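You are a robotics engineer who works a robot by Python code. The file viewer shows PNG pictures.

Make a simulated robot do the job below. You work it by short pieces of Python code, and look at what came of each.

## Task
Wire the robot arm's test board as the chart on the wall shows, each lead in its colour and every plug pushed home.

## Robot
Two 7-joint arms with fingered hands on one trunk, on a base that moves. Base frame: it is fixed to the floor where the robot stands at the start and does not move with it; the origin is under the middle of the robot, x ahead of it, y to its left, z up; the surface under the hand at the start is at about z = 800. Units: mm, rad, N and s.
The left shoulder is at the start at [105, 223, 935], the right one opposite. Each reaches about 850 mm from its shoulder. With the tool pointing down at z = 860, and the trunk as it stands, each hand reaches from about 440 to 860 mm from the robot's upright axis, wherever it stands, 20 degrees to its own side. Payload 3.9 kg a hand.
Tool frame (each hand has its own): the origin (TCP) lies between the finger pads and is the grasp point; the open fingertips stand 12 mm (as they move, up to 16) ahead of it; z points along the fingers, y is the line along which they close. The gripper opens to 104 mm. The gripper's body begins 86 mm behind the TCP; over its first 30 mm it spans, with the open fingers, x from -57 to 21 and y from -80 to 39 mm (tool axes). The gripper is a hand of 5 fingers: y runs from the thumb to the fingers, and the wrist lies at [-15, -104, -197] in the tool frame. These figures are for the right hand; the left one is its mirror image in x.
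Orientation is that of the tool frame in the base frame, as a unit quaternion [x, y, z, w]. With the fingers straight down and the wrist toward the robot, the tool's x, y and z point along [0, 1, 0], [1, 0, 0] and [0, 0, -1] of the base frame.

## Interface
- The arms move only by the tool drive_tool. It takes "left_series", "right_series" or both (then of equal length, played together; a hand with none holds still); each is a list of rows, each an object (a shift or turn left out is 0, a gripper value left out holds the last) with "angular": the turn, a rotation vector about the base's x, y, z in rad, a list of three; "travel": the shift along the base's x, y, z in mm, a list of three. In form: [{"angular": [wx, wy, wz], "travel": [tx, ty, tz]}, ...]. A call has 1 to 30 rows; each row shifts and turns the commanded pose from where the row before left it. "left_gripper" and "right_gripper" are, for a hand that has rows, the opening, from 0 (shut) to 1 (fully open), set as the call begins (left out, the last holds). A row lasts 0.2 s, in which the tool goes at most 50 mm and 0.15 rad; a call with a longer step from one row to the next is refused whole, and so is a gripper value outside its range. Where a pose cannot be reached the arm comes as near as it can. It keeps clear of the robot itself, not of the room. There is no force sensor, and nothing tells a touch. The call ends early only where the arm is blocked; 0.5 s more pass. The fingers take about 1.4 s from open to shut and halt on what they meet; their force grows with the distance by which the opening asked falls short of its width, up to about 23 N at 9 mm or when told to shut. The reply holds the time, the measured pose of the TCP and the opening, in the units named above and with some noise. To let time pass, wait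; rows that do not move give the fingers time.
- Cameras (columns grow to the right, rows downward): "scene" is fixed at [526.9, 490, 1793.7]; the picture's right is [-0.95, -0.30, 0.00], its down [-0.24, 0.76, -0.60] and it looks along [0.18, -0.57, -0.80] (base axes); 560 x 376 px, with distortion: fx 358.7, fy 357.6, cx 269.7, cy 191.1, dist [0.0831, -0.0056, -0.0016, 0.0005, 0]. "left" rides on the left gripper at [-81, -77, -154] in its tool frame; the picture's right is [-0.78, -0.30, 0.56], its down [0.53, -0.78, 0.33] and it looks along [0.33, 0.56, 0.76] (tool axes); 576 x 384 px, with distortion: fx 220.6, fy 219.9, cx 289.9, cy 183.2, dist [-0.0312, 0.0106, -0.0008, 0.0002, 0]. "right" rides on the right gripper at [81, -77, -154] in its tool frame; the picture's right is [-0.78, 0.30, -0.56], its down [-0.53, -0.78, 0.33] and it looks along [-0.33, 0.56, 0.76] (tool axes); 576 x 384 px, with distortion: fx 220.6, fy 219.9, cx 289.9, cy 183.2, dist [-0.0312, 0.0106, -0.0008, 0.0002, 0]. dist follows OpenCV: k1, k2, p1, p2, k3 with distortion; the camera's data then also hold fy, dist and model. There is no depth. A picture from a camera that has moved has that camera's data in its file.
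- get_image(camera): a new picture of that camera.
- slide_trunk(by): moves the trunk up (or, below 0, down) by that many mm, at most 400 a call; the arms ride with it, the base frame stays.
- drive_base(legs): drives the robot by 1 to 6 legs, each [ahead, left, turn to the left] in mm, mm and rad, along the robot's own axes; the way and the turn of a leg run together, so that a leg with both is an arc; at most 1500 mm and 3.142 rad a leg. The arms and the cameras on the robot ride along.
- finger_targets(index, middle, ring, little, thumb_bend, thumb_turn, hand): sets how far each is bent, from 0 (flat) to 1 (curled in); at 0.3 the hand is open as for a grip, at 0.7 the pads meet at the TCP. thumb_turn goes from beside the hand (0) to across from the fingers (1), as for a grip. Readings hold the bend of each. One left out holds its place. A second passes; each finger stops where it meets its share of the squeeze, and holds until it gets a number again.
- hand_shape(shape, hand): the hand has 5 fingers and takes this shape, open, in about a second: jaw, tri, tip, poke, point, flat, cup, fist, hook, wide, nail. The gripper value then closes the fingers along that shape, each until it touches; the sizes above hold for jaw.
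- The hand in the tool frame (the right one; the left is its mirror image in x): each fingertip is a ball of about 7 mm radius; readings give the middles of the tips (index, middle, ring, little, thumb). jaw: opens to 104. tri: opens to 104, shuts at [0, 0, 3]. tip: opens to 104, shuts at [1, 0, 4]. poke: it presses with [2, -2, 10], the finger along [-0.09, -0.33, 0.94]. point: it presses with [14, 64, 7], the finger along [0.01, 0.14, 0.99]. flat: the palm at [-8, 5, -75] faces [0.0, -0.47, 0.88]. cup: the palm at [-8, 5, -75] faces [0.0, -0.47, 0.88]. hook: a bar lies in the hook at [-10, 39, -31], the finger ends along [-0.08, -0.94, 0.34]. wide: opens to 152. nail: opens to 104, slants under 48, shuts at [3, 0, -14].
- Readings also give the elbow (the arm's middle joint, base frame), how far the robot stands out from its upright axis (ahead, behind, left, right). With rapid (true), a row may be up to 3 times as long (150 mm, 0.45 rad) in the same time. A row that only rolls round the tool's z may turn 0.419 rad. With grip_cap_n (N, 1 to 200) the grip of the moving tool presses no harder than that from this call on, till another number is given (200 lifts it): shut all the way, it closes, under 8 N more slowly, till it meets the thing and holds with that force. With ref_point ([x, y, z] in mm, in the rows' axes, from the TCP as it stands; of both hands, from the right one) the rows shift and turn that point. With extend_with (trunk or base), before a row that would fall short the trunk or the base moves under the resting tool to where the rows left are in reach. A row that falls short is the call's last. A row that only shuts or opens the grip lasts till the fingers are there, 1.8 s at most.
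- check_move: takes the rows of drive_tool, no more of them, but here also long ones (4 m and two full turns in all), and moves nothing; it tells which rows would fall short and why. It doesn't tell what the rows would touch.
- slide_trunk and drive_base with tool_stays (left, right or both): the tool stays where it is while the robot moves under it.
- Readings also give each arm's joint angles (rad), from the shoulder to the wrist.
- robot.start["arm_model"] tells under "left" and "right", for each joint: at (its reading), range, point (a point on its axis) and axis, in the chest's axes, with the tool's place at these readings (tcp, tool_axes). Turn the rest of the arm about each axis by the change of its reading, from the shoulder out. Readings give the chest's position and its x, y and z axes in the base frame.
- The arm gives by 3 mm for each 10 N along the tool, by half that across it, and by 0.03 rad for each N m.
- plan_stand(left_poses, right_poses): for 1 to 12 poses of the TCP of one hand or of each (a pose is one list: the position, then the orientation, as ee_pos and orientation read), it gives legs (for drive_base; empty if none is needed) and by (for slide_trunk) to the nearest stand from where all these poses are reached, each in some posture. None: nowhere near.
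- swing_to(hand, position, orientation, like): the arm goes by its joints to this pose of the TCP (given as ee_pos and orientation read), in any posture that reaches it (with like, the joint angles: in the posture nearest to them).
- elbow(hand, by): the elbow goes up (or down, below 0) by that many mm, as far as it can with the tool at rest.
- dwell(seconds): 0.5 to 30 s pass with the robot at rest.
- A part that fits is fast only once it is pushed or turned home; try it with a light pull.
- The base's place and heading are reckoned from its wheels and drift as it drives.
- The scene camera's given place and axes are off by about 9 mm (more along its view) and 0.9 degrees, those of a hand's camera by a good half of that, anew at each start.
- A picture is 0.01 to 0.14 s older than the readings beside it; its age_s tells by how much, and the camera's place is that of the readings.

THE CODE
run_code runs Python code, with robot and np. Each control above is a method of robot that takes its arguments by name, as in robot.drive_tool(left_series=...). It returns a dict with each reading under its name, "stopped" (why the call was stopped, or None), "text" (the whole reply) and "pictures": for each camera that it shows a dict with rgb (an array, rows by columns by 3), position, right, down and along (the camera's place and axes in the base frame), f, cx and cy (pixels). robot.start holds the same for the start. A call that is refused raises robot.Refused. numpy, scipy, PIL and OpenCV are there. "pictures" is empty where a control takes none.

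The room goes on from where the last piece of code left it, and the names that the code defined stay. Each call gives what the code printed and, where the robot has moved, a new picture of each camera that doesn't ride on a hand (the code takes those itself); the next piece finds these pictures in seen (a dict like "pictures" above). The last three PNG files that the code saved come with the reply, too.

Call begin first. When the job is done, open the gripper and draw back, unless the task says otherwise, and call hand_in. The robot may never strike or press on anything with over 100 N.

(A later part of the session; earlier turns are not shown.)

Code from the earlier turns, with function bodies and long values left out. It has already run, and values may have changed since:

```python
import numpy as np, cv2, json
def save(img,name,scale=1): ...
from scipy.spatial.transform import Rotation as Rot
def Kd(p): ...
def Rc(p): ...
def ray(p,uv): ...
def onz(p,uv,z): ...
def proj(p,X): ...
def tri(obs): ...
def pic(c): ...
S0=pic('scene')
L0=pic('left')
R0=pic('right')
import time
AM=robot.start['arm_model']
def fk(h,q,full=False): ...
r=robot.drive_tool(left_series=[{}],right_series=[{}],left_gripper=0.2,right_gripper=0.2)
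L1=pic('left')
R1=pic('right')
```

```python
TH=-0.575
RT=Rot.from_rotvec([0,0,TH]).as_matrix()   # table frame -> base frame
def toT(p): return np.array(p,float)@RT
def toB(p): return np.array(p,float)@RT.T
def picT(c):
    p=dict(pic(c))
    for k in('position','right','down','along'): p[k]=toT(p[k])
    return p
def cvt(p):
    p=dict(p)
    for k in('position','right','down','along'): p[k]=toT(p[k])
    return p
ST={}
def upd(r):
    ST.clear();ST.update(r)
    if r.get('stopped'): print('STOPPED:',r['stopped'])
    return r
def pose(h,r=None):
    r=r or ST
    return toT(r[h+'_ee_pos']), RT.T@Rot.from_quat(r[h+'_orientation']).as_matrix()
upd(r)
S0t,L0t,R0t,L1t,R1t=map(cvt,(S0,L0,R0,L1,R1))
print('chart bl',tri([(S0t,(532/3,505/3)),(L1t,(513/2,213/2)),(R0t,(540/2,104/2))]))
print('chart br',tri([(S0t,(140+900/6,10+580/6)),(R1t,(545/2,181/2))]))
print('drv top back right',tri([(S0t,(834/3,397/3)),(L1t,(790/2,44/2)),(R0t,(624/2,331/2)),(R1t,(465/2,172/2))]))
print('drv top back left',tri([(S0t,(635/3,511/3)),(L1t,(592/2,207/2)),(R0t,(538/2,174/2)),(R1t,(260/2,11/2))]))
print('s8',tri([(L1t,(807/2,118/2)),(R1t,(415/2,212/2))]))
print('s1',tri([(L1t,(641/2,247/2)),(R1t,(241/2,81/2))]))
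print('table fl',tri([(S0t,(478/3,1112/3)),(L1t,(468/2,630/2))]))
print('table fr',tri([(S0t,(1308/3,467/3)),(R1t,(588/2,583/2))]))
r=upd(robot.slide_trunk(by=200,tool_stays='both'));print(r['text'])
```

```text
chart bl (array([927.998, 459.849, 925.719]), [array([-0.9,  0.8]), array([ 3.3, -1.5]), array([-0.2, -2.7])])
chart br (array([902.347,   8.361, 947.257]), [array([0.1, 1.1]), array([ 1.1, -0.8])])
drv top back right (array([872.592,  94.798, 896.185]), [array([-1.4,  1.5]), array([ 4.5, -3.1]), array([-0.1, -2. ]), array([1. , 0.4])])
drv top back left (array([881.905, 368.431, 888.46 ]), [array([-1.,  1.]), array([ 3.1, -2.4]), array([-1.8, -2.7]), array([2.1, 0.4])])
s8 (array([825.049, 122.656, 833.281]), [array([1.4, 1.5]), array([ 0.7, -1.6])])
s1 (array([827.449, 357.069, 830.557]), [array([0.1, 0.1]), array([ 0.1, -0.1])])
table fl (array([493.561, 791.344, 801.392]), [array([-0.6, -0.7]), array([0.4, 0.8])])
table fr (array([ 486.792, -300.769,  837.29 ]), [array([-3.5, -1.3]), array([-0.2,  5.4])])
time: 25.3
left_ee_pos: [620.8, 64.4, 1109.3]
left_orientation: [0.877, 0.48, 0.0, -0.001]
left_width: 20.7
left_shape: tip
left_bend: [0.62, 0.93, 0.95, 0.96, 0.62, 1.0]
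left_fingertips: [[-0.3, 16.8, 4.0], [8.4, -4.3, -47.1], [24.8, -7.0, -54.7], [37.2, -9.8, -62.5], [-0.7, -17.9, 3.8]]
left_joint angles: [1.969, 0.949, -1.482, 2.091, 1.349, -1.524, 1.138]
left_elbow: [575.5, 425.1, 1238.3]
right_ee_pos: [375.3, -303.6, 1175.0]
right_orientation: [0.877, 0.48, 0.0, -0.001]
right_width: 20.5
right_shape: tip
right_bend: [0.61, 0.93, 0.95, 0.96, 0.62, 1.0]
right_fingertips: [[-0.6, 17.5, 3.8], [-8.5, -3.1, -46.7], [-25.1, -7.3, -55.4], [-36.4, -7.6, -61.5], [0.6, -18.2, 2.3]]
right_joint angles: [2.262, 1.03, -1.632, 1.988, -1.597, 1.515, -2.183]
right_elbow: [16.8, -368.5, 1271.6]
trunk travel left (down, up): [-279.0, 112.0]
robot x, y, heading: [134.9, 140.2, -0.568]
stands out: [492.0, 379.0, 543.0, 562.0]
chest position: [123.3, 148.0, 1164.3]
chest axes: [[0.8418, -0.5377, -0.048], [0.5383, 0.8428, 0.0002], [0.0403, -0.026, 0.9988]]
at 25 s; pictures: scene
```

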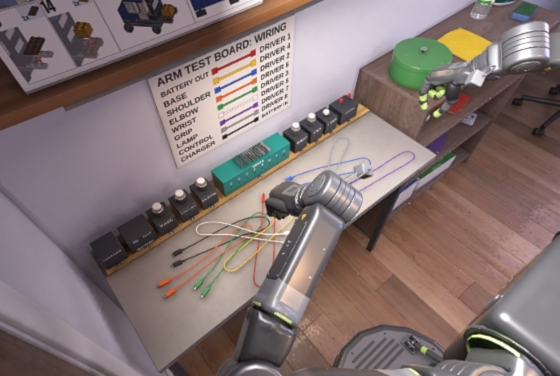

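```python
from scipy.optimize import least_squares
def rv(R): return Rot.from_matrix(R).as_rotvec()
def RV(v): return Rot.from_rotvec(v).as_matrix()
def Rz(a): return RV([0,0,np.radians(a)])
def Ry(a): return RV([0,np.radians(a),0])
def Rx(a): return RV([np.radians(a),0,0])
def rows_to(h,P,R,step=40,astep=0.12,frm=None,nmin=1):
    p0,R0_=frm or pose(h)
    d=toB(np.array(P,float)-p0); w=toB(rv(R@R0_.T))
    n=max(nmin,int(np.ceil(max(np.linalg.norm(d)/step,np.linalg.norm(w)/astep))))
    return [dict(travel=list(map(float,d/n)),angular=list(map(float,w/n))) for _ in range(n)]
def drive(h,rows,g=None,**kw):
    for i in range(0,len(rows),30):
        a={h+'_series':rows[i:i+30]}
        if g is not None and i==0: a[h+'_gripper']=float(g)
        r=upd(robot.drive_tool(**a,**kw))
        if r['stopped']: break
    return r
def err(h,P,R):
    p,Rr=pose(h); return np.array(P)-p, np.degrees(rv(R@Rr.T))
def goto(h,P,R=None,g=None,step=40,astep=0.12,verbose=True,**kw):
    if R is None: R=pose(h)[1]
    r=drive(h,rows_to(h,P,R,step,astep),g,**kw)
    e,a=err(h,P,R)
    if verbose or np.linalg.norm(e)>3: print(h,'at',pose(h)[0],'err',e,a,'q',r[h+'_joint angles'])
    return r
def chest(r=None):
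    r=r or ST
    return toT(r['chest position']), RT.T@np.array(r['chest axes']).T
def fkT(h,q,ch=None):
    c,C=ch or chest(); P,A,pts,axs=fk(h,q,True)
    return C@P+c, C@A, pts@C.T+c
def ik(h,P,R,ch=None,n=12,q0=None,seed=0):
    rg=np.array(AM[h]['range']);rng=np.random.default_rng(seed);out=[]
    mid=rg.mean(1);half=(rg[:,1]-rg[:,0])/2
    def f(q):
        p,A,_=fkT(h,q,ch)
        return np.r_[p-P,200*rv(A@R.T),0.7*((q-mid)/half)**3]
    for i in range(n):
        s=np.clip(q0,rg[:,0]+1e-3,rg[:,1]-1e-3) if (q0 is not None and i==0) else rg[:,0]+(rg[:,1]-rg[:,0])*rng.uniform(.1,.9,7)
        o=least_squares(f,s,bounds=(rg[:,0],rg[:,1]),max_nfev=40)
        if np.linalg.norm(o.fun[:6])<2:
            if not any(np.abs(o.x-x[1]).max()<0.3 for x in out):
                out.append((np.min(np.minimum(o.x-rg[:,0],rg[:,1]-o.x)),o.x,fkT(h,o.x,ch)[2][3]))
    return sorted(out,key=lambda x:-x[0])
# tool down with y ahead
RD=np.array([[0,1,0],[1,0,0],[0,0,-1.]]).T
r=upd(robot.drive_base(legs=[[130,0,0]]))
print(chest(),pose('left'),pose('right'))
for tilt in (0,25,45):
    R=Ry(-tilt)@Rz(-90)@RD
    print('right tilt',tilt,R[:,0],R[:,2])
    for v in (-200,100,350):
        for s in ik('right',np.array([810,v,832]),R,n=6)[:2]: print('  ',v,round(s[0],2),s[1],s[2])
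```

```text
(array([ 157.695,  192.638, 1163.4  ]), array([[ 0.999, -0.006,  0.049],
       [ 0.006,  1.   ,  0.   ],
       [-0.049,  0.   ,  0.999]])) (array([ 620.145,  391.992, 1108.9  ]), array([[-0.006,  1.   , -0.004],
       [ 1.   ,  0.006,  0.   ],
       [ 0.   , -0.004, -1.   ]])) (array([ 615.034,  -48.05 , 1174.5  ]), array([[-0.006,  1.   , -0.004],
       [ 1.   ,  0.006,  0.   ],
       [ 0.   , -0.004, -1.   ]]))
right tilt 0 [1. 0. 0.] [ 0.  0. -1.]
   -200 0.45 [ 1.135  0.053  0.231  0.564 -0.817 -1.532  1.398] [ 495.398  -50.139 1027.03 ]
   -200 0.43 [ 1.139  0.034  0.305  0.566  2.252  1.516 -1.76 ] [ 496.075  -45.044 1027.872]
right tilt 25 [0.906 0.    0.423] [ 0.423  0.    -0.906]
   -200 0.52 [ 0.747  0.121  0.047  1.194 -0.548 -1.437  1.569] [421.608 -68.907 925.735]
   -200 0.49 [ 1.02   0.627 -0.993  1.194  0.301 -1.515  2.178] [ 431.446 -207.074 1015.715]
   100 0.34 [ 1.34   0.013 -1.609  0.87  -2.46   1.67  -0.494] [ 511.659  -12.286 1070.926]
   100 0.27 [ 1.207 -0.003 -1.305  0.869  0.367 -1.741  2.522] [ 499.039   -7.89  1035.763]
right tilt 45 [0.707 0.    0.707] [ 0.707  0.    -0.707]
   -200 0.7 [ 0.59   0.445 -0.375  1.394 -0.281 -1.304  2.139] [ 368.017 -163.323  915.408]
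   -200 0.12 [ 0.687 -0.284  0.643  1.394 -0.878 -0.843  1.383] [398.771  51.67  916.207]
   100 0.3 [ 0.972  0.05  -1.134  1.111 -0.138 -1.711  2.682] [463.806 -26.451 970.886]
   100 0.27 [ 0.783 -0.09  -0.734  1.111  2.587  1.625 -0.7  ] [425.684  14.252 930.664]
at 27 s; pictures: scene
```

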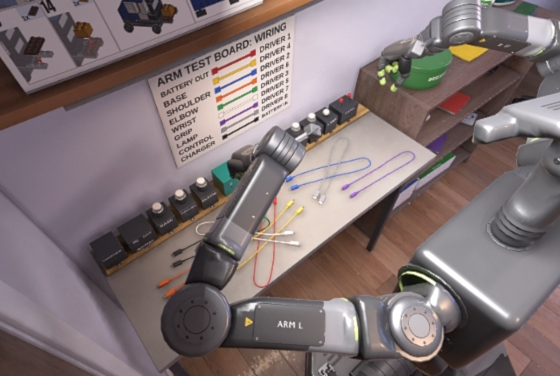

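```python
VIEWS=[]
def snap(h,name=None,scale=2,crop=None,n=1):
    ps=[picT(h) for _ in range(n)]
    p=ps[0]
    if n>1:
        p['rgb']=np.clip(np.mean([q['rgb'].astype(float) for q in ps],0)+.5,0,255).astype(np.uint8)
        for k in('position','right','down','along'): p[k]=np.mean([q[k] for q in ps],0)
    p['h']=h
    if h!='scene':
        p['P'],p['R']=pose(h); p['tips']=np.array(ST[h+'_fingertips']); p['base']=ST['robot x, y, heading']; p['q']=ST[h+'_joint angles']
    VIEWS.append(p); p['i']=len(VIEWS)-1
    if name:
        im=p['rgb'] if crop is None else p['rgb'][crop[1]:crop[3],crop[0]:crop[2]]
        save(im,name,scale)
    return p
goto('left',[620,392,930],Ry(-20)@RD)
p=snap('left','a.png')
for i in range(4):
    q=picT('left'); print(q['position'],q['along'],q['age_s'])
print(np.std(q['rgb'].astype(float)-p['rgb']))
for i in range(3):
    upd(robot.dwell(seconds=0.5)); q=picT('left');print(pose('left')[0],ST['left_orientation'],q['position'],q['along'])
```

```text
left at [618.96  392.534 931.7  ] err [ 1.04  -0.534 -1.7  ] [ 0.157 -0.001 -0.213] q [1.494, 1.059, -1.775, 2.382, 0.281, -1.292, 1.597]
[ 494.221  311.222 1050.1  ] [ 0.782  0.334 -0.526] 0.108
[ 494.221  311.222 1050.1  ] [ 0.782  0.334 -0.526] 0.108
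[ 494.221  311.222 1050.1  ] [ 0.782  0.334 -0.526] 0.108
[ 494.221  311.222 1050.1  ] [ 0.782  0.334 -0.526] 0.108
3.4871595656498027
[619.127 392.643 931.9  ] [0.864, 0.473, 0.082, 0.153] [ 494.389  311.33  1050.3  ] [ 0.782  0.334 -0.526]
[619.127 392.643 931.9  ] [0.864, 0.473, 0.082, 0.153] [ 494.389  311.33  1050.3  ] [ 0.782  0.334 -0.526]
[619.127 392.643 931.9  ] [0.865, 0.471, 0.082, 0.154] [ 494.389  311.33  1050.3  ] [ 0.782  0.334 -0.526]
at 31 s; pictures: scene, a.png
```

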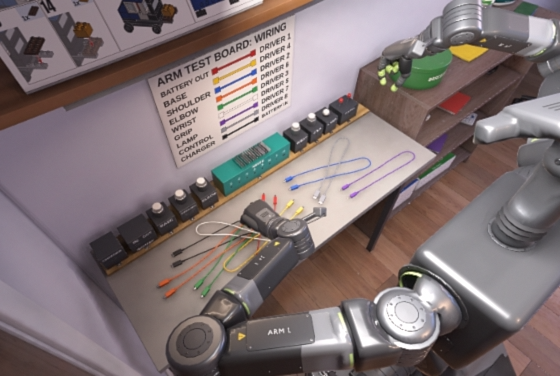

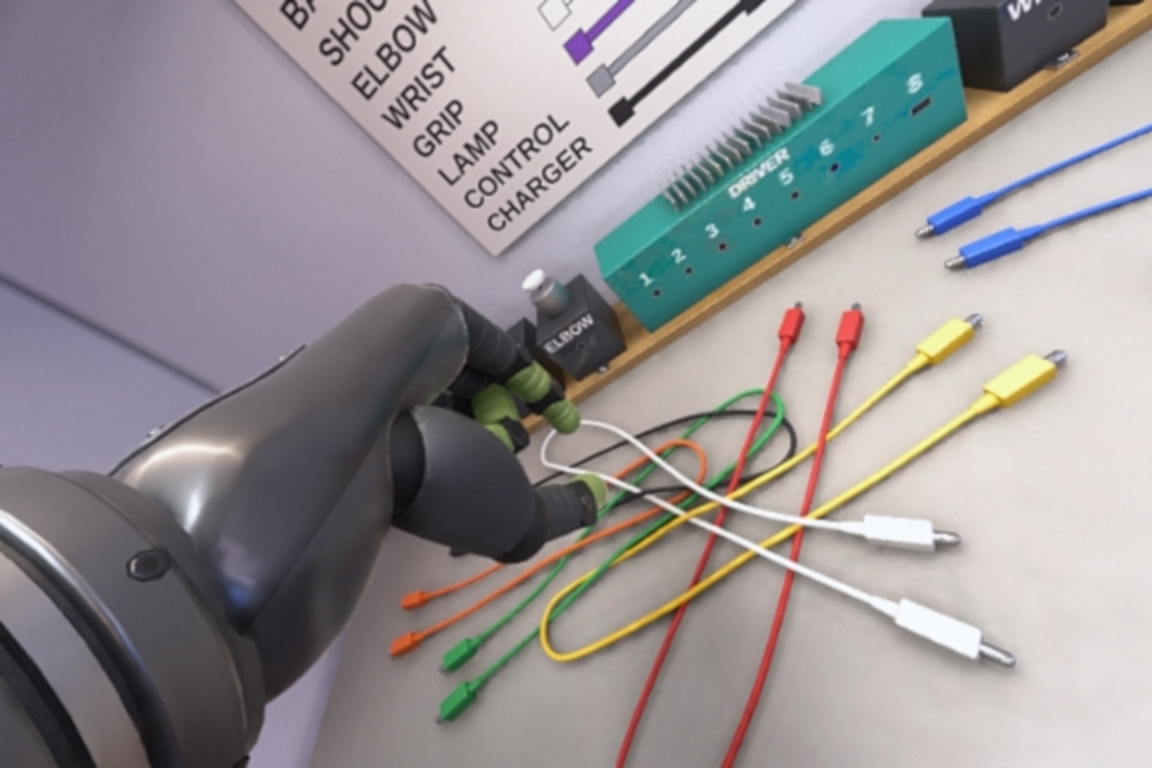

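```python
print(repr(pic('left')['along'][0]))
def chk(h,P,R):
    return robot.check_move(**{h+'_series':rows_to(h,P,R,80,0.25)})
calL=[]
plan=[([640,392,920],Ry(-40)@RD),([680,400,900],Ry(-35)@Rz(30)@RD),([700,430,900],Ry(-40)@Rz(60)@RD),([700,470,900],Ry(-40)@Rz(90)@RD),([650,430,960],Ry(-55)@Rz(70)@RD),([680,330,930],Ry(-30)@Rz(20)@RD),([690,330,900],Ry(-25)@Rz(-15)@RD)]
print(chk('left',*plan[0])['text'])
for P,R in plan:
    goto('left',P,R); upd(robot.dwell(seconds=0.5)); calL.append(snap('left',n=4)); print(toT(ST['left_elbow']),ST['stands out'])
def mont(ps,name,cols=2,scale=1):
    ims=[p['rgb'] if isinstance(p,dict) else p for p in ps]
    H=max(i.shape[0] for i in ims);W=max(i.shape[1] for i in ims)
    rows=-(-len(ims)//cols);M=np.zeros((rows*H,cols*W,3),np.uint8)
    for k,i in enumerate(ims): M[k//cols*H:k//cols*H+i.shape[0],k%cols*W:k%cols*W+i.shape[1]]=i
    save(M,name,scale)
mont(calL,'a.png',3)
```

```text
np.float64(0.838)
every row is in reach
left fingertips at the last pose, as now bent (base frame): [[764.0, -28.0, 927.0], [728.0, 6.0, 952.0], [730.0, 23.0, 956.0], [732.0, 36.0, 960.0], [741.0, -13.0, 905.0]]
left at [641.096 390.555 919.4  ] err [-1.096  1.445  0.6  ] [-0.3    0.174 -0.333] q [1.265, 1.025, -1.84, 2.327, -0.367, -1.353, 1.796]
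[ 367.462  686.659 1093.9  ] [495.0, 379.0, 561.0, 561.0]
left at [679.901 401.284 900.5  ] err [ 0.099 -1.284 -0.5  ] [0.257 0.121 0.196] q [1.192, 0.846, -1.653, 2.152, -0.087, -1.604, 2.086]
[ 402.137  650.621 1064.4  ] [535.0, 379.0, 520.0, 562.0]
left at [700.387 430.169 898.1  ] err [-0.387 -0.169  1.9  ] [-0.384 -0.247  0.138] q [1.11, 0.757, -1.492, 2.016, 0.021, -1.803, 2.431]
[ 414.533  629.102 1041.7  ] [551.0, 379.0, 498.0, 562.0]
left at [698.892 470.907 899.4  ] err [ 1.108 -0.907  0.6  ] [ 0.158  0.432 -0.074] q [1.031, 0.752, -1.237, 1.944, 0.255, -1.918, 2.716]
[ 406.932  622.627 1029.1  ] [544.0, 379.0, 504.0, 562.0]
left at [650.289 429.877 961.8  ] err [-0.289  0.123 -1.8  ] [ 0.094 -0.096 -0.171] q [0.26, 0.291, -0.51, 2.257, -0.771, -1.632, 1.808]
[275.771 501.761 856.4  ] [499.0, 379.0, 377.0, 562.0]
left at [683.073 329.458 929.2  ] err [-3.073  0.542  0.8  ] [-0.216 -0.368  0.01 ] q [0.541, 0.391, -0.744, 2.147, -0.319, -1.58, 1.117]
[353.347 531.18  899.8  ] [538.0, 379.0, 409.0, 562.0]
left at [691.147 329.686 900.2  ] err [-1.147  0.314 -0.2  ] [0.096 0.161 0.305] q [0.627, 0.667, -0.801, 2.094, 0.145, -1.155, 0.731]
[351.559 609.145 948.5  ] [551.0, 379.0, 491.0, 562.0]
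at 48 s; pictures: scene, a.png
```

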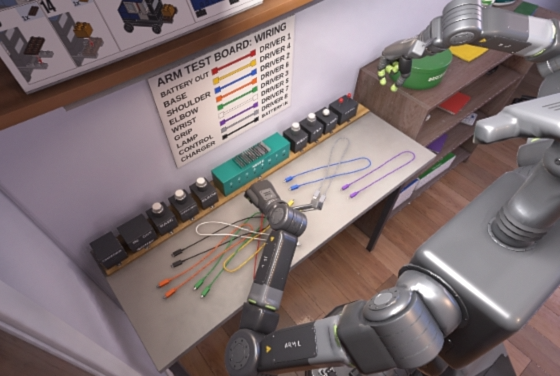

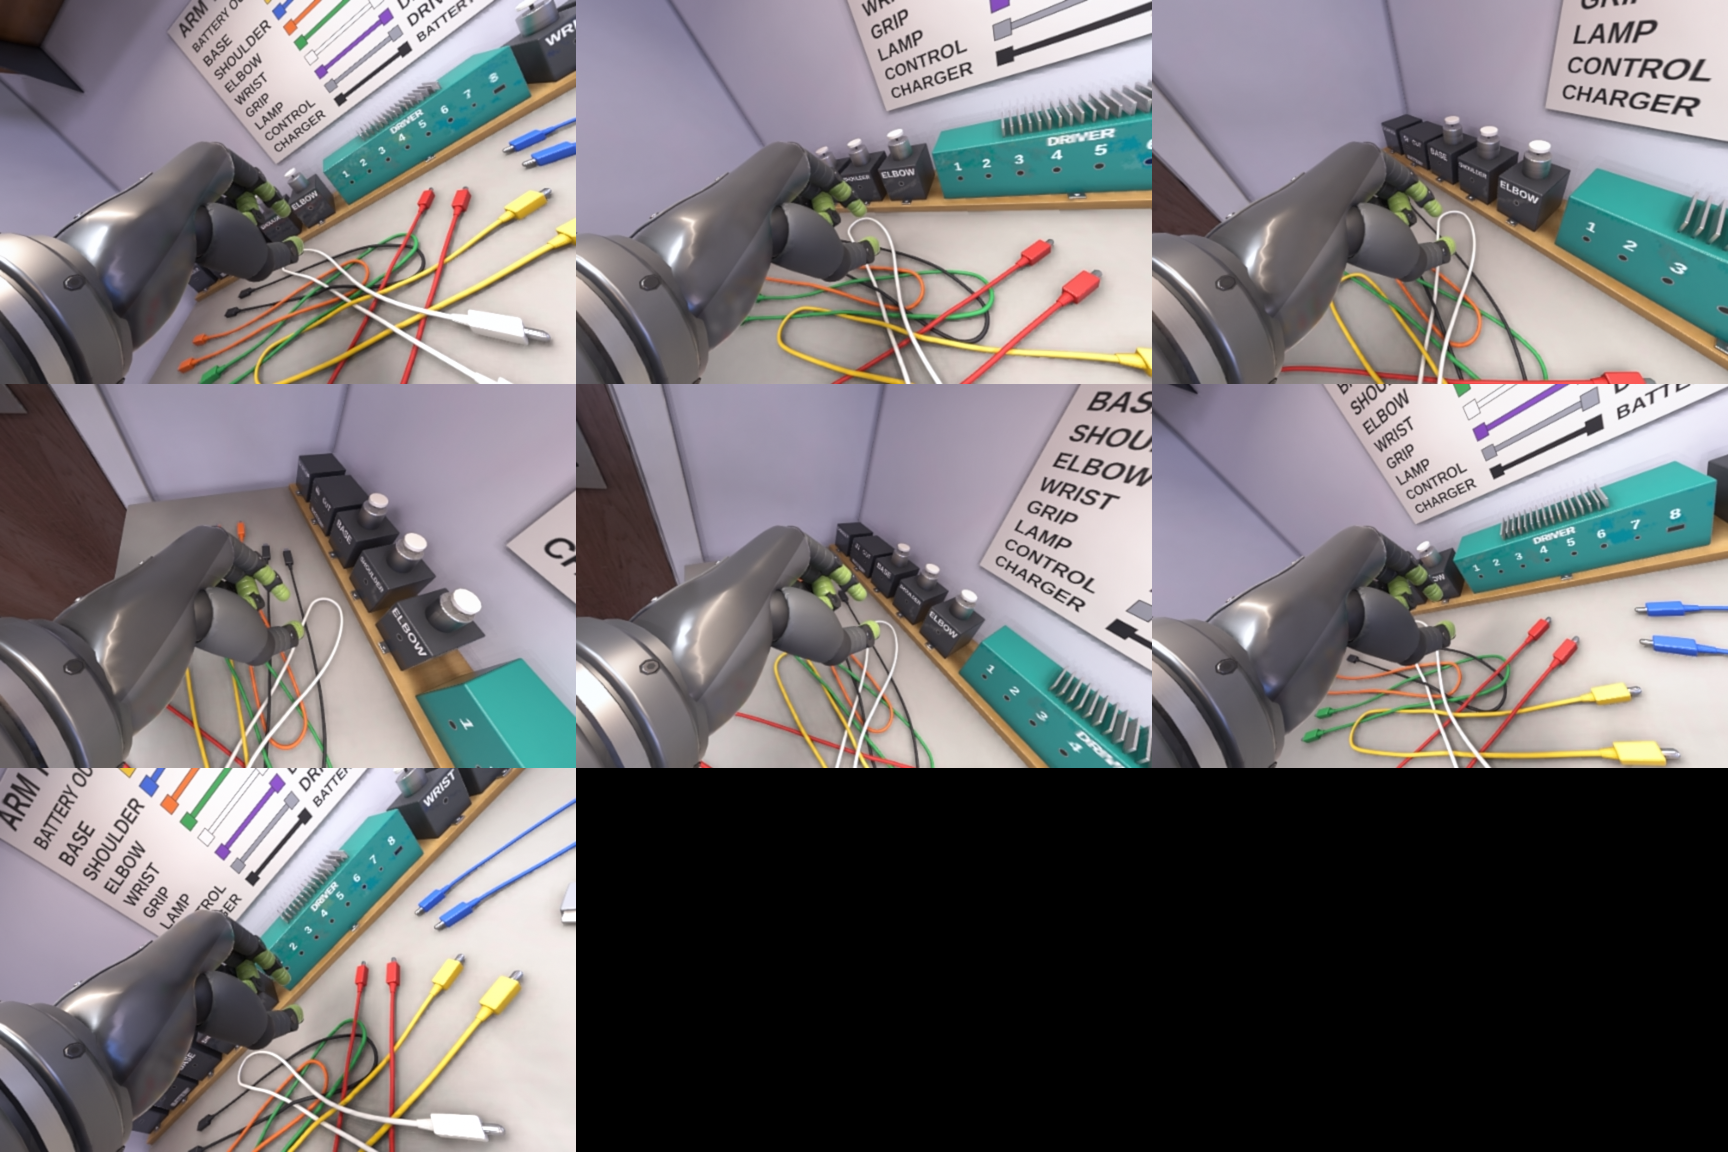

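```python
for P,R in [([690,330,1000],Ry(-10)@Rz(-10)@RD),([640,420,1000],Rx(-20)@Ry(-25)@Rz(20)@RD)]:
    goto('left',P,R); upd(robot.dwell(seconds=0.5)); calL.append(snap('left',n=4)); print(toT(ST['left_elbow']),ST['stands out'])
goto('left',[620,480,1020],Ry(-25)@Rz(20)@RD)
calR=[]
plan=[([620,0,1000],Ry(-25)@RD),([640,20,920],Ry(-40)@RD),([680,40,900],Ry(-35)@Rz(-30)@RD),([700,0,900],Ry(-40)@Rz(-60)@RD),([700,-60,900],Ry(-40)@Rz(-90)@RD),([680,-130,900],Ry(-45)@Rz(-40)@RD),([650,20,960],Ry(-50)@Rz(-60)@RD),([680,100,930],Ry(-30)@Rz(-20)@RD),([690,100,900],Ry(-25)@Rz(15)@RD),([690,60,1000],Ry(-10)@Rz(10)@RD),([640,0,1000],Rx(20)@Ry(-25)@Rz(-20)@RD)]
for P,R in plan:
    goto('right',P,R); upd(robot.dwell(seconds=0.5)); calR.append(snap('right',n=4)); print(toT(ST['right_elbow']),ST['stands out'])
mont(calR,'a.png',3)
```

```text
left at [688.712 330.134 998.9  ] err [ 1.288 -0.134  1.1  ] [-0.299 -0.295 -0.184] q [0.976, 0.552, -0.707, 2.035, 0.572, -1.649, 0.695]
[ 430.197  581.578 1004.6  ] [557.0, 379.0, 460.0, 562.0]
left at [ 640.523  419.02  1001.7  ] err [-0.523  0.98  -1.7  ] [ 0.095 -0.021  0.071] q [0.496, 0.761, -0.316, 2.386, 0.38, -1.553, 1.3]
[314.585 634.756 951.7  ] [499.0, 380.0, 521.0, 561.0]
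left at [ 618.439  480.496 1019.5  ] err [ 1.561 -0.496  0.5  ] [ 0.033  0.343 -0.294] q [0.532, 0.935, -0.333, 2.457, 0.344, -1.646, 1.129]
right at [ 620.404   -1.91  1000.4  ] err [-0.404  1.91  -0.4  ] [-0.121 -0.244  0.172] q [1.789, 1.065, -1.885, 2.463, -2.747, 1.344, -1.501]
[ 371.407 -306.862 1187.9  ] [478.0, 379.0, 561.0, 568.0]
right at [625.3     3.408 988.2  ] err [ 14.7    16.592 -68.2  ] [  0.    -12.711  -0.143] q [2.007, 0.965, -2.215, 2.461, -2.862, 1.312, -1.279]
[ 387.401 -288.513 1225.2  ] [481.0, 380.0, 562.0, 557.0]
right at [680.143  40.14  898.6  ] err [-0.143 -0.14   1.4  ] [-0.029 -0.335  0.139] q [1.801, 0.415, -2.368, 2.105, -2.801, 1.669, -0.436]
[ 502.003 -148.349 1207.6  ] [533.0, 379.0, 563.0, 416.0]
right at [698.948  -0.462 900.3  ] err [ 1.052  0.462 -0.3  ] [0.121 0.123 0.027] q [1.689, 0.503, -2.185, 1.995, -2.66, 1.777, -0.157]
[ 493.323 -171.729 1173.   ] [547.0, 379.0, 563.0, 440.0]
right at [697.891 -58.226 900.7  ] err [ 2.109 -1.774 -0.7  ] [0.327 0.104 0.07 ] q [1.63, 0.67, -1.993, 1.939, -2.447, 1.756, 0.056]
[ 466.883 -216.986 1160.4  ] [539.0, 379.0, 562.0, 485.0]
right at [ 685.021 -107.32   899.9  ] err [ -5.021 -22.68    0.1  ] [-10.642  -1.912  11.774] q [1.892, 0.695, -2.564, 2.115, -2.862, 1.595, -0.044]
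[ 451.619 -226.163 1218.3  ] [534.0, 379.0, 562.0, 501.0]
right at [647.61   21.202 959.1  ] err [ 2.39  -1.202  0.9  ] [-0.106 -0.176 -0.089] q [1.854, 0.367, -2.304, 2.225, -2.559, 1.995, 0.155]
[ 504.48  -130.657 1222.2  ] [495.0, 379.0, 562.0, 399.0]
right at [680.877  98.767 930.7  ] err [-0.877  1.233 -0.7  ] [ 0.094 -0.208  0.285] q [2.002, 0.232, -2.393, 2.096, -2.585, 1.503, -0.517]
[ 501.776  -91.179 1268.1  ] [538.0, 380.0, 563.0, 355.0]
right at [688.284 100.945 908.9  ] err [ 1.716 -0.945 -8.9  ] [-4.102  0.711  8.056] q [2.049, 0.281, -2.553, 2.087, -2.869, 1.162, -0.757]
[ 490.687 -109.924 1283.4  ] [545.0, 378.0, 563.0, 373.0]
right at [ 688.534   60.473 1000.7  ] err [ 1.466 -0.473 -0.7  ] [-0.114  0.064 -0.112] q [2.349, 0.553, -2.445, 2.046, -2.211, 0.73, -1.489]
[ 420.189 -190.167 1343.7  ] [555.0, 379.0, 563.0, 460.0]
right at [ 639.215   -1.516 1000.7  ] err [ 0.785  1.516 -0.7  ] [ 0.168 -0.207  0.118] q [1.986, 1.038, -2.107, 2.393, -2.669, 1.241, -0.873]
[ 371.373 -300.925 1219.   ] [498.0, 379.0, 562.0, 567.0]
at 77 s; pictures: scene, a.png
```

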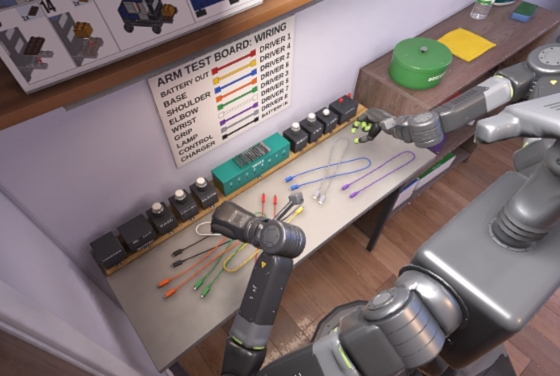

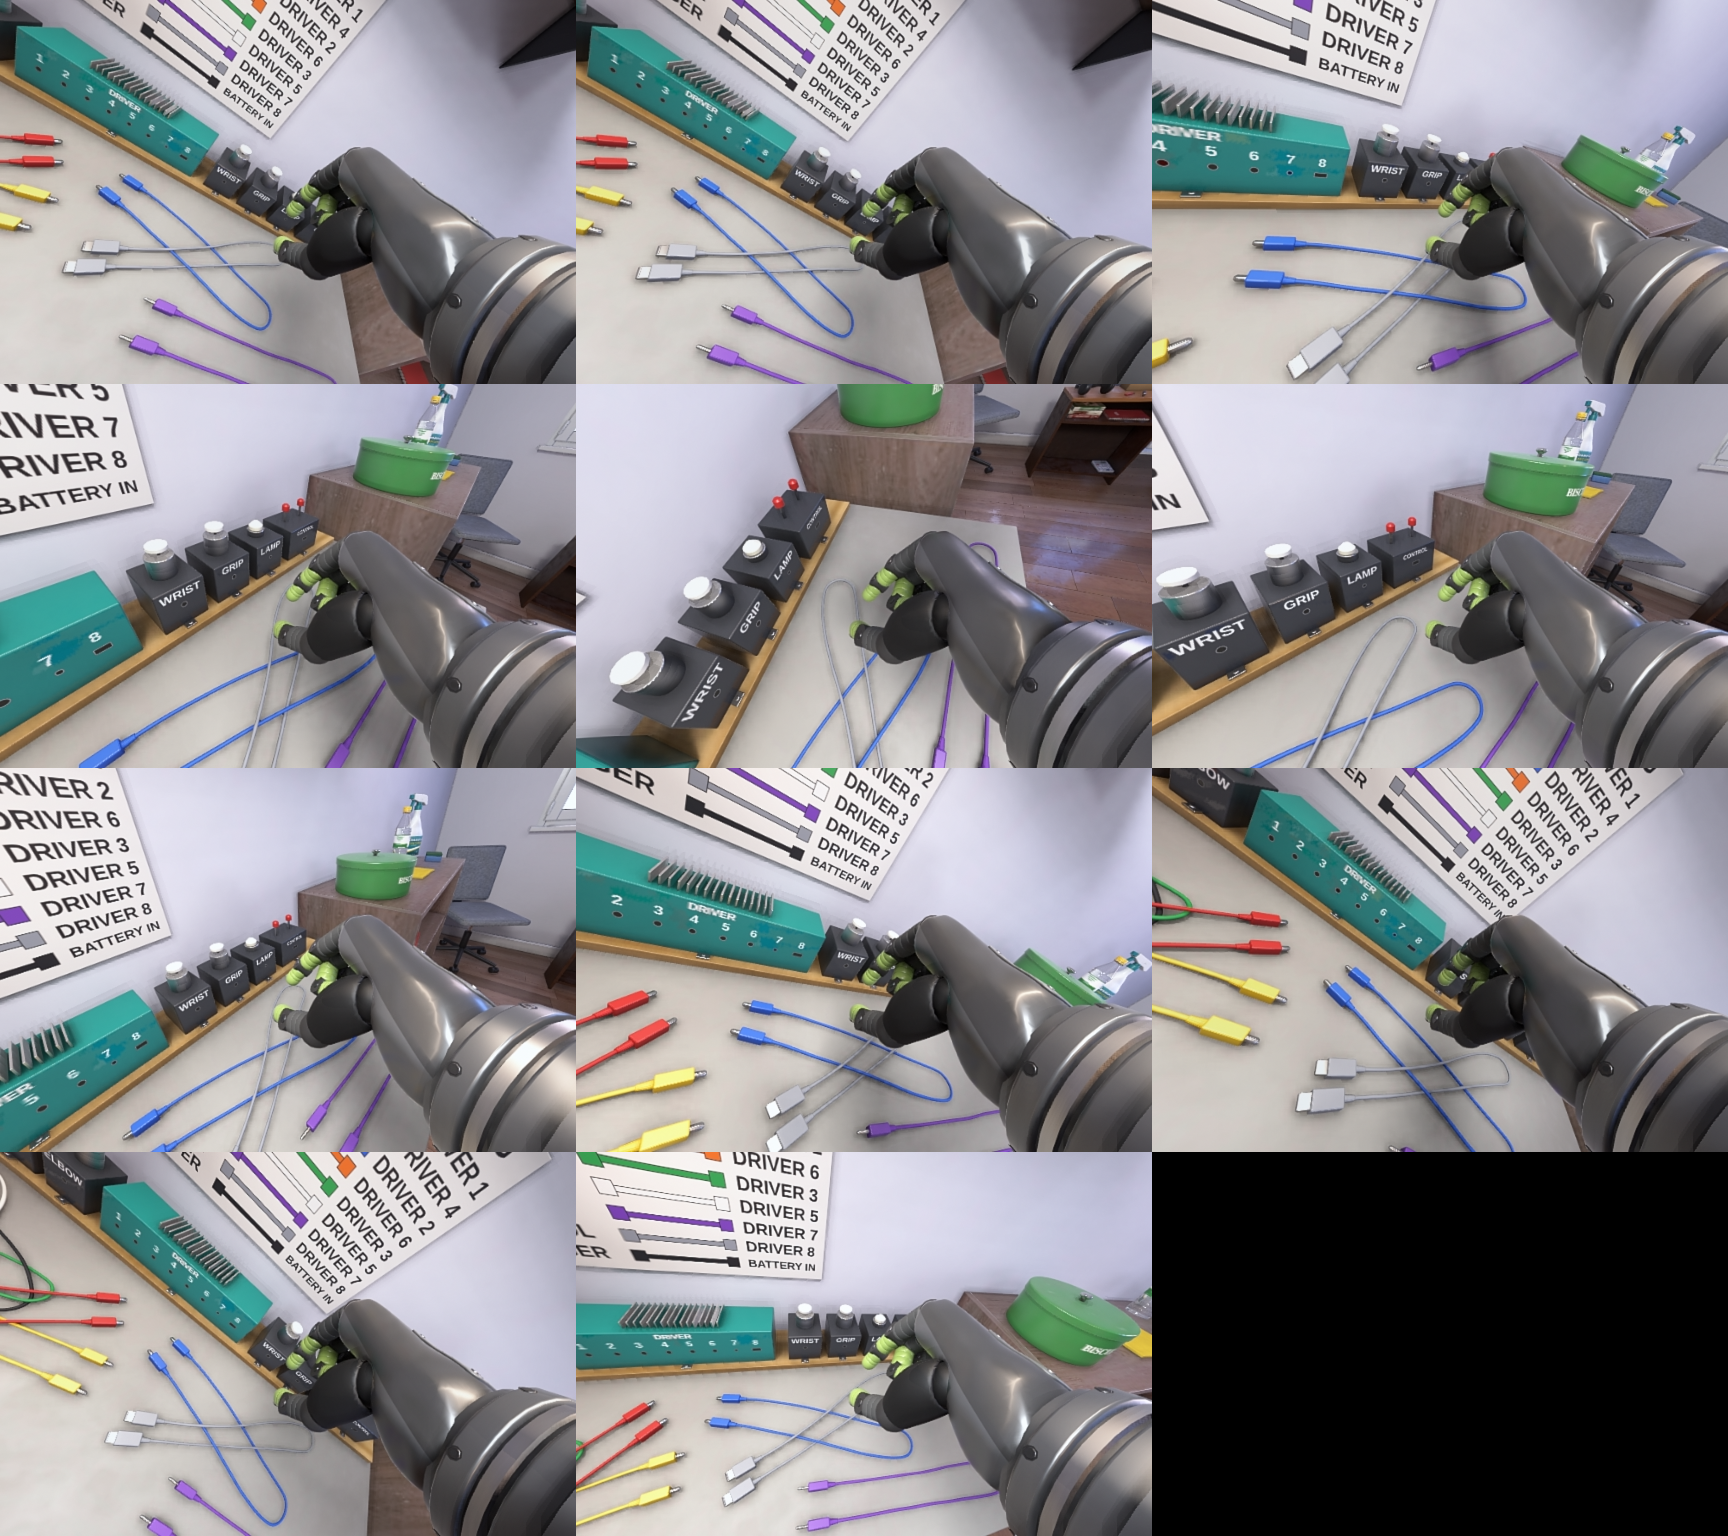

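```python
def rect(p,o,a,b,W,H,res,mask=False):
    # plane: point = o + a*col*res + b*row*res
    cc,rr=np.meshgrid(np.arange(W),np.arange(H))
    X=np.array(o,float)+cc[...,None]*res*np.array(a,float)+rr[...,None]*res*np.array(b,float)
    Xc=(X-p['position'])@Rc(p); z=Xc[...,2]; ok=z>10; z=np.where(ok,z,1)
    x=Xc[...,0]/z;y=Xc[...,1]/z;r2=x*x+y*y;k1,k2,p1,p2,k3=p['dist']
    ok&=r2<3.2
    f=1+k1*r2+k2*r2*r2
    U=p['f']*(x*f+2*p1*x*y+p2*(r2+2*x*x))+p['cx'];V=p['fy']*(y*f+p1*(r2+2*y*y)+2*p2*x*y)+p['cy']
    U=np.where(ok,U,-10).astype(np.float32);V=np.where(ok,V,-10).astype(np.float32)
    im=cv2.remap(p['rgb'],U,V,cv2.INTER_CUBIC)
    if mask: return im,cv2.remap(HM[p['h']],U,V,cv2.INTER_NEAREST)
    return im
poly=np.array([[0,225],[50,222],[100,185],[190,136],[225,136],[270,170],[300,205],[310,250],[300,270],[260,290],[200,275],[135,384],[0,384]])
m=np.full((384,576),255,np.uint8);cv2.fillPoly(m,[poly],0);m[:2]=0;m[-2:]=0;m[:,:2]=0;m[:,-2:]=0
HM={'left':m,'right':m[:,::-1].copy(),'scene':np.full((376,560),255,np.uint8)}
cal=[VIEWS[0]]+calL+calR
mont([rect(p,[826,520,880],[0,-1,0],[0,0,-1],900,100,0.8) for p in cal],'a.png',2)
```

```text
at 77 s; pictures: a.png
```

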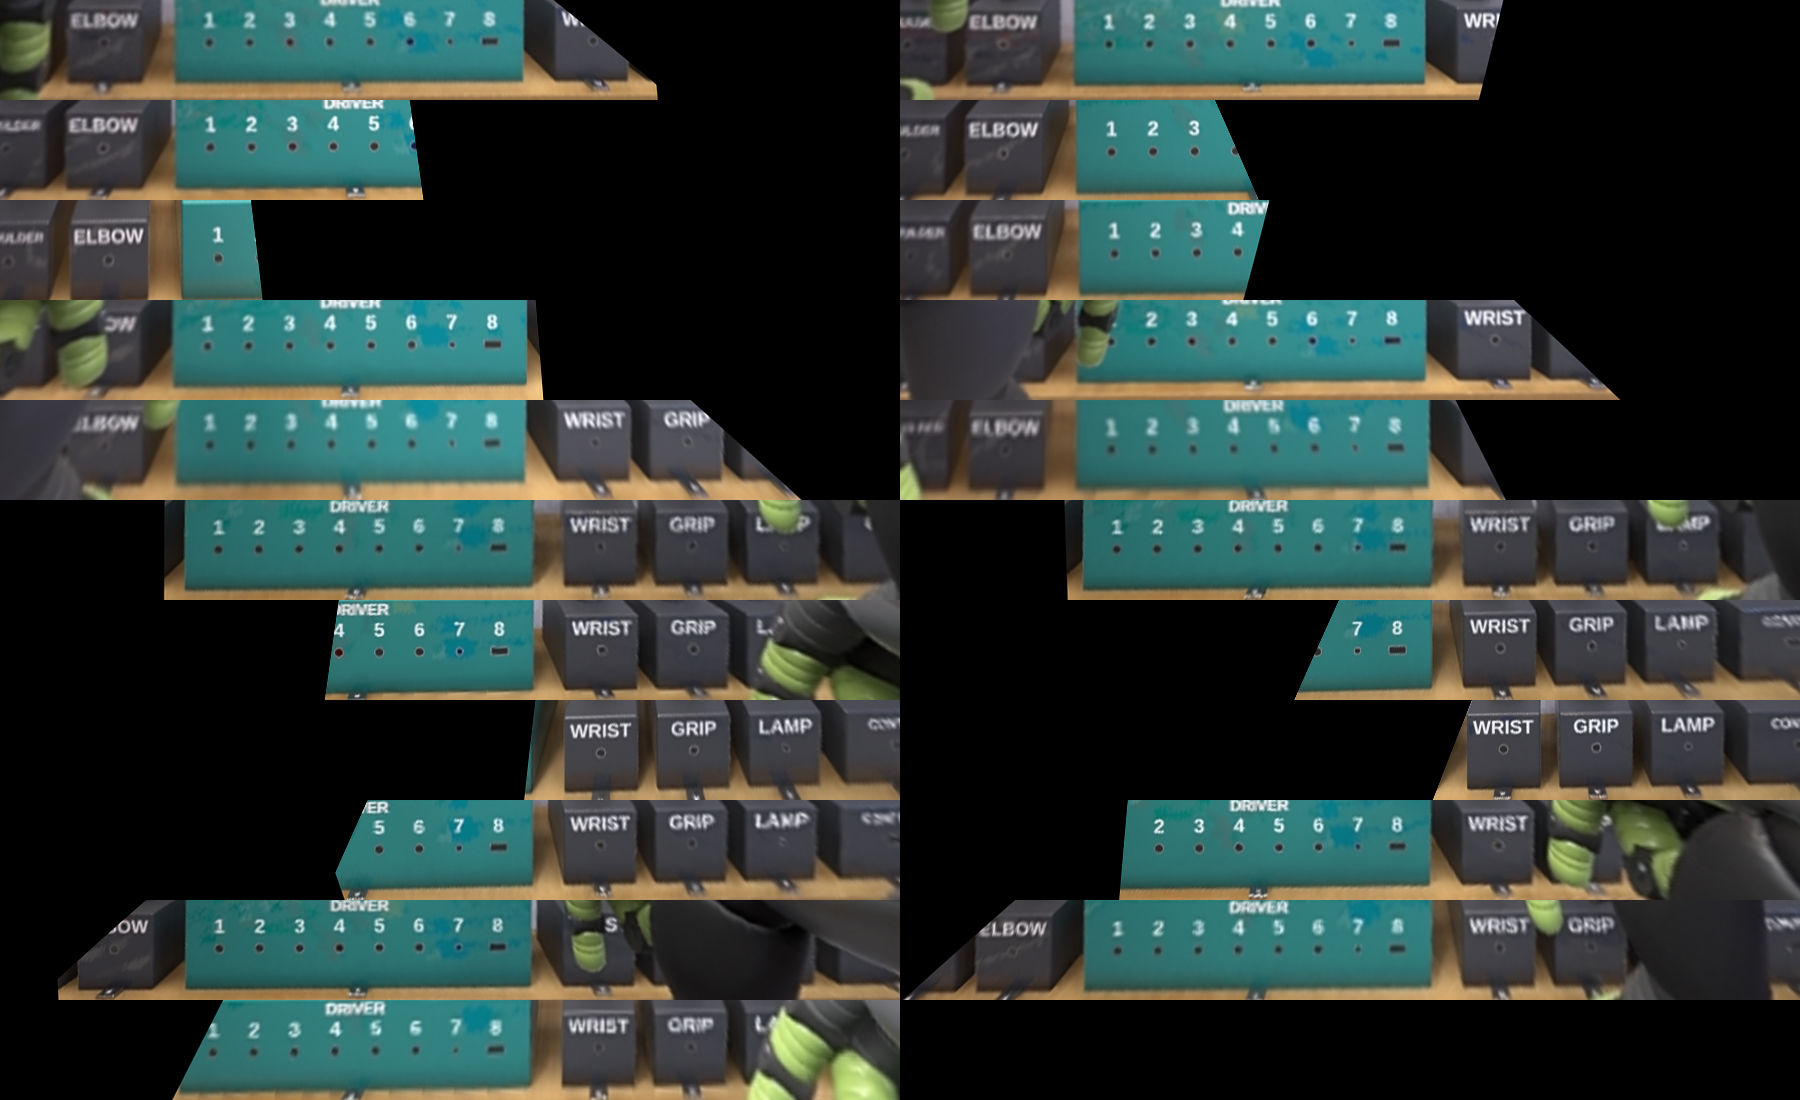

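```python
CAL={'left':np.zeros(6),'right':np.zeros(6),'scene':np.zeros(6)}
def cc(p,x=None):
    # corrected camera
    x=CAL[p['h']] if x is None else x
    q=dict(p); R=Rc(p); u,_,vt=np.linalg.svd(R); R=u@vt
    q['position']=p['position']+R@x[:3]; R=R@RV(x[3:])
    q['right'],q['down'],q['along']=R.T; return q
def gray(im): return cv2.cvtColor(im,cv2.COLOR_RGB2GRAY).astype(np.float32)
def match_plane(views,u0,vr,zr,res,pw,srch,cfn=cc,maxpts=80,thr=0.8):
    o=np.array([u0,vr[1],zr[1]],float);a=np.array([0,-1.,0]);b=np.array([0,0,-1.])
    W=int((vr[1]-vr[0])/res);H=int((zr[1]-zr[0])/res)
    cams=[cfn(p) for p in views]
    RS=[rect(c,o,a,b,W,H,res,True) for c in cams]
    G=[gray(r[0]) for r in RS]; M=[cv2.erode(r[1],np.ones((2*pw+5,2*pw+5),np.uint8),borderValue=0) for r in RS]
    cand=[]
    for k,g in enumerate(G):
        pts=cv2.goodFeaturesToTrack(cv2.GaussianBlur(g,(0,0),1.5),200,0.1,pw,mask=M[k],blockSize=pw)
        if pts is None: continue
        for q in pts[:,0]:
            X=o+a*q[0]*res+b*q[1]*res; d=X-cams[k]['position']; sc=np.linalg.norm(d)**2/abs(d[0])
            cand.append((sc,k,int(q[0]),int(q[1])))
    cand.sort(); sel=[]
    for c in cand:
        if all(np.hypot(c[2]-s[2],c[3]-s[3])>pw*1.3 for s in sel): sel.append(c)
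    tracks=[]
    for sc,k,x,y in sel[:maxpts]:
        T=G[k][y-pw:y+pw+1,x-pw:x+pw+1]
        if T.std()<12: continue
        ob=[]
        for j,g in enumerate(G):
            if not M[j][y,x]: continue
            x0=max(0,x-pw-srch);y0=max(0,y-pw-srch)
            S=g[y0:y+pw+srch+1,x0:x+pw+srch+1]
            c=cv2.matchTemplate(S,T,cv2.TM_CCOEFF_NORMED);_,mx,_,(i,l)=cv2.minMaxLoc(c)
            if mx<thr or i in(0,c.shape[1]-1) or l in(0,c.shape[0]-1): continue
            dx=0.5*(c[l,i-1]-c[l,i+1])/(c[l,i-1]-2*c[l,i]+c[l,i+1]);dy=0.5*(c[l-1,i]-c[l+1,i])/(c[l-1,i]-2*c[l,i]+c[l+1,i])
            X=o+a*(x0+i+dx+pw)*res+b*(y0+l+dy+pw)*res
            ob.append((j,proj(cams[j],X)[0]))
        if len(ob)>=3: tracks.append((o+a*x*res+b*y*res,ob))
    return tracks
def projf(pos,R,p,X):
    Xc=(X-pos)@R;x=Xc[:,0]/Xc[:,2];y=Xc[:,1]/Xc[:,2];r2=x*x+y*y;k1,k2,p1,p2,k3=p['dist'];f=1+k1*r2+k2*r2*r2
    return np.stack([p['f']*(x*f+2*p1*x*y+p2*(r2+2*x*x))+p['cx'],p['fy']*(y*f+p1*(r2+2*y*y)+2*p2*x*y)+p['cy']],1)
def BA(views,tracks,sp=0.4,sr=0.0015):
    n=len(views);N=len(tracks)
    idx=[[i for i,t in enumerate(tracks) for j,uv in t[1] if j==k] for k in range(n)]
    uvs=[np.array([uv for t in tracks for j,uv in t[1] if j==k]).reshape(-1,2) for k in range(n)]
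    def unpack(x): return {'left':x[:6],'right':x[6:12]},x[12:12+6*n].reshape(n,6),x[12+6*n:].reshape(N,3)
    sc=np.array([1,1,1,.005,.005,.005])
    def f(x):
        c,dv,X=unpack(x);out=[]
        for k,p in enumerate(views):
            q=cc(p,(c[p['h']]+dv[k])*sc)
            if len(idx[k]): out.append(((projf(q['position'],Rc(q),p,X[idx[k]])-uvs[k])/0.2).ravel())
        out.append((dv*sc/np.array([sp]*3+[sr]*3)).ravel()); out.append(x[:12]/6)
        return np.concatenate(out)
    x0=np.r_[CAL['left']/sc,CAL['right']/sc,np.zeros(6*n),np.array([t[0] for t in tracks]).ravel()]
    o=least_squares(f,x0,loss='soft_l1',f_scale=1.5,max_nfev=25)
    c,dv,X=unpack(o.x);nr=sum(map(len,idx))*2
    cov=np.linalg.pinv(o.jac.T@o.jac)
    print('median px',np.median(np.abs(o.fun[:nr]))*0.2,'obs',nr//2,'sd',np.sqrt(np.diag(cov)[:12])*np.r_[sc,sc])
    return {h:v*sc for h,v in c.items()},dv*sc,X
t0=time.time()
tf=match_plane(cal,826,(-220,640),(822,888),0.6,14,20); tw=match_plane(cal,905,(0,480),(910,1200),1.0,14,14,maxpts=60)
print(len(tf),len(tw))
c,dv,X=BA(cal,tf+tw);print(c,time.time()-t0);print(dv*[1,1,1,1000,1000,1000]);print(X)
```

```text
61 55
median px 0.08898445746089578 obs 910 sd [0.744 1.075 0.928 0.002 0.002 0.002 0.733 1.076 0.947 0.002 0.002 0.002]
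{'left': array([ 8.606, 11.052, -0.191,  0.026, -0.012, -0.007]), 'right': array([-5.227,  6.937, -7.745,  0.013,  0.015,  0.012])} 67.55671095848083
[[  4.664  -0.171   0.548  -1.523  -2.029   0.436]
 [  4.003  -0.608  -1.206   3.088  -4.701   0.059]
 [ -0.533   1.353   0.276   3.895   1.477  -9.71 ]
 [ -7.076   0.401   0.338  -0.983  17.017 -11.769]
 [ -4.367  -3.417  -4.006   4.6     0.374  12.573]
 [ -4.911  -0.226  -3.89    0.072   1.959  -0.383]
 [  0.595   1.127  -0.394  -0.816  -0.037  -7.985]
 [  6.151  -0.722   0.182   0.98  -13.884   3.748]
 [  3.678   0.041   2.214  -1.897  -0.692  -0.436]
 [ -0.295   0.32    1.887  -6.745   6.516   3.828]
 [ -3.259  -0.425  -0.359   0.369   0.088  -4.829]
 [ -3.66   -0.62    0.545  -0.197   1.477  -4.588]
 [  0.116   0.08   -0.363   4.512   0.07    8.696]
 [  6.848   0.147   1.967  -2.738 -12.178   6.159]
 [  3.866  -0.091  -0.106   0.971   1.362  -2.877]
 [  1.01    0.119  -2.69   -2.937   2.059   1.368]
 [  7.589   0.035   0.062  -7.794 -10.765   4.436]
 [  0.104   2.52   -1.092   1.079   1.483   7.304]
 [ -4.923  -0.044  -1.255   4.049  10.311   0.689]
 [ -3.565  -0.679   2.061   0.948  -0.792  -5.162]
 [ -0.444   0.738   2.965  -1.673  -5.441  -6.161]]
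[[ 818.282  254.962  876.024]
 [ 818.33   243.361  876.521]
 [ 819.228  156.441  864.685]
 [ 818.428  216.635  878.753]
 [ 818.45   314.19   864.789]
 [ 820.25    24.002  864.59 ]
 [ 818.689  282.923  858.178]
 [ 818.271  231.861  878.297]
 [ 818.963  251.789  859.958]
 [ 820.276   37.009  864.072]
 [ 820.579  -18.308  863.55 ]
 [ 819.677  124.972  857.666]
 [ 819.271  187.927  858.842]
 [ 820.052   57.132  867.303]
 [ 817.947  347.241  865.734]
 [ 821.518  -30.006  862.649]
 [ 819.275  219.348  858.557]
 [ 821.487  -44.511  863.131]
 [ 818.691  283.037  843.875]
 [ 819.071  251.96   844.128]
 [ 819.748  130.478  844.754]
 [ 818.528  314.887  843.629]
 [ 819.609  118.405  844.781]
 [ 818.233  346.5    857.421]
 [ 819.409  188.436  843.644]
 [ 819.192  219.545  844.02 ]
 [ 823.308  -84.85   866.386]
 [ 823.576  -99.214  862.766]
 [ 818.52   346.535  843.889]
 [ 818.511  407.102  863.49 ]
 [ 823.813 -111.016  862.685]
 [ 823.032   -3.754  871.565]
 [ 818.515  421.112  863.714]
 [ 819.553  125.545  864.58 ]
 [ 824.271 -123.658  861.445]
 [ 820.526   72.552  872.65 ]
 [ 819.401  434.223  863.302]
 [ 820.179   45.502  863.935]
 [ 820.114  446.402  862.685]
 [ 823.933  371.862  877.384]
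 [ 820.368   60.147  858.688]
 [ 818.497  409.827  858.654]
 [ 819.22   188.435  864.998]
 [ 820.872  441.823  855.469]
 [ 821.271  453.105  854.866]
 [ 821.953  483.327  859.366]
 [ 825.065 -179.702  860.552]
 [ 819.309  156.463  864.944]
 [ 822.01   498.145  858.848]
 [ 823.865 -191.84   859.416]
 [ 823.436  494.845  856.736]
 [ 825.231  508.098  853.733]
 [ 824.838  519.934  855.981]
 [ 825.773  537.038  853.452]
 [ 826.725  578.706  850.81 ]
 [ 825.218  572.903  857.861]
 [ 827.134  597.3    855.984]
 [ 818.653  315.542  857.266]
 [ 825.46   585.742  857.48 ]
 [ 826.559  604.488  856.121]
 [ 827.259  613.422  848.416]
 [ 914.096   70.713 1014.654]
 [ 914.207  349.524  987.686]
 [ 915.575   90.84   981.613]
 [ 913.549  382.814  990.15 ]
 [ 914.73    54.871  986.968]
 [ 912.253  400.186 1018.437]
 [ 913.1     30.472 1017.895]
 [ 915.776  344.588  953.125]
 [ 916.455   98.336  955.956]
 [ 914.537  366.401  957.664]
 [ 915.474   68.668  956.107]
 [ 914.48    33.557  980.626]
 [ 912.258  418.963 1011.406]
 [ 912.904  417.052  988.419]
 [ 913.945  400.704  952.938]
 [ 914.34    31.672  955.244]
 [ 913.496  417.272  968.655]
 [ 915.633  459.348  937.68 ]
 [ 912.443  435.642  984.515]
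 [ 915.905  290.149  988.534]
 [ 915.774  153.993  980.098]
 [ 908.935   91.647 1097.808]
 [ 915.866  127.696  982.134]
 [ 906.359   70.797 1131.261]
 [ 914.739  108.745 1008.63 ]
 [ 911.61   274.842 1073.138]
 [ 910.987  110.322 1074.727]
 [ 909.898  153.268 1075.777]
 [ 915.638  169.451 1013.443]
 [ 916.89   290.375  958.186]
 [ 913.171  435.865  957.512]
 [ 918.275  170.022  954.316]
 [ 917.61   119.253  954.454]
 [ 911.655   91.381 1068.435]
 [ 914.704  273.613 1014.126]
 [ 911.08   139.575 1057.965]
 [ 908.42    55.002 1103.086]
 [ 917.875  169.673  983.555]
 [ 913.288  126.82  1040.273]
 [ 907.246  349.596 1133.19 ]
 [ 912.966  109.164 1045.094]
 [ 915.906  126.849 1015.421]
 [ 902.712   39.454 1169.139]
 [ 910.842   55.599 1074.82 ]
 [ 906.508   32.241 1127.095]
 [ 910.522  373.772 1077.898]
 [ 912.611  381.067 1017.051]
 [ 909.46    33.759 1098.011]
 [ 912.92    90.16  1039.889]
 [ 913.881  153.843 1009.627]
 [ 908.945  384.516 1100.453]
 [ 912.562   71.176 1045.234]
 [ 910.349  394.241 1075.935]
 [ 908.934  365.273 1098.923]
 [ 910.16   167.918 1071.929]]
at 77 s; pictures: none, as the robot has not moved
```

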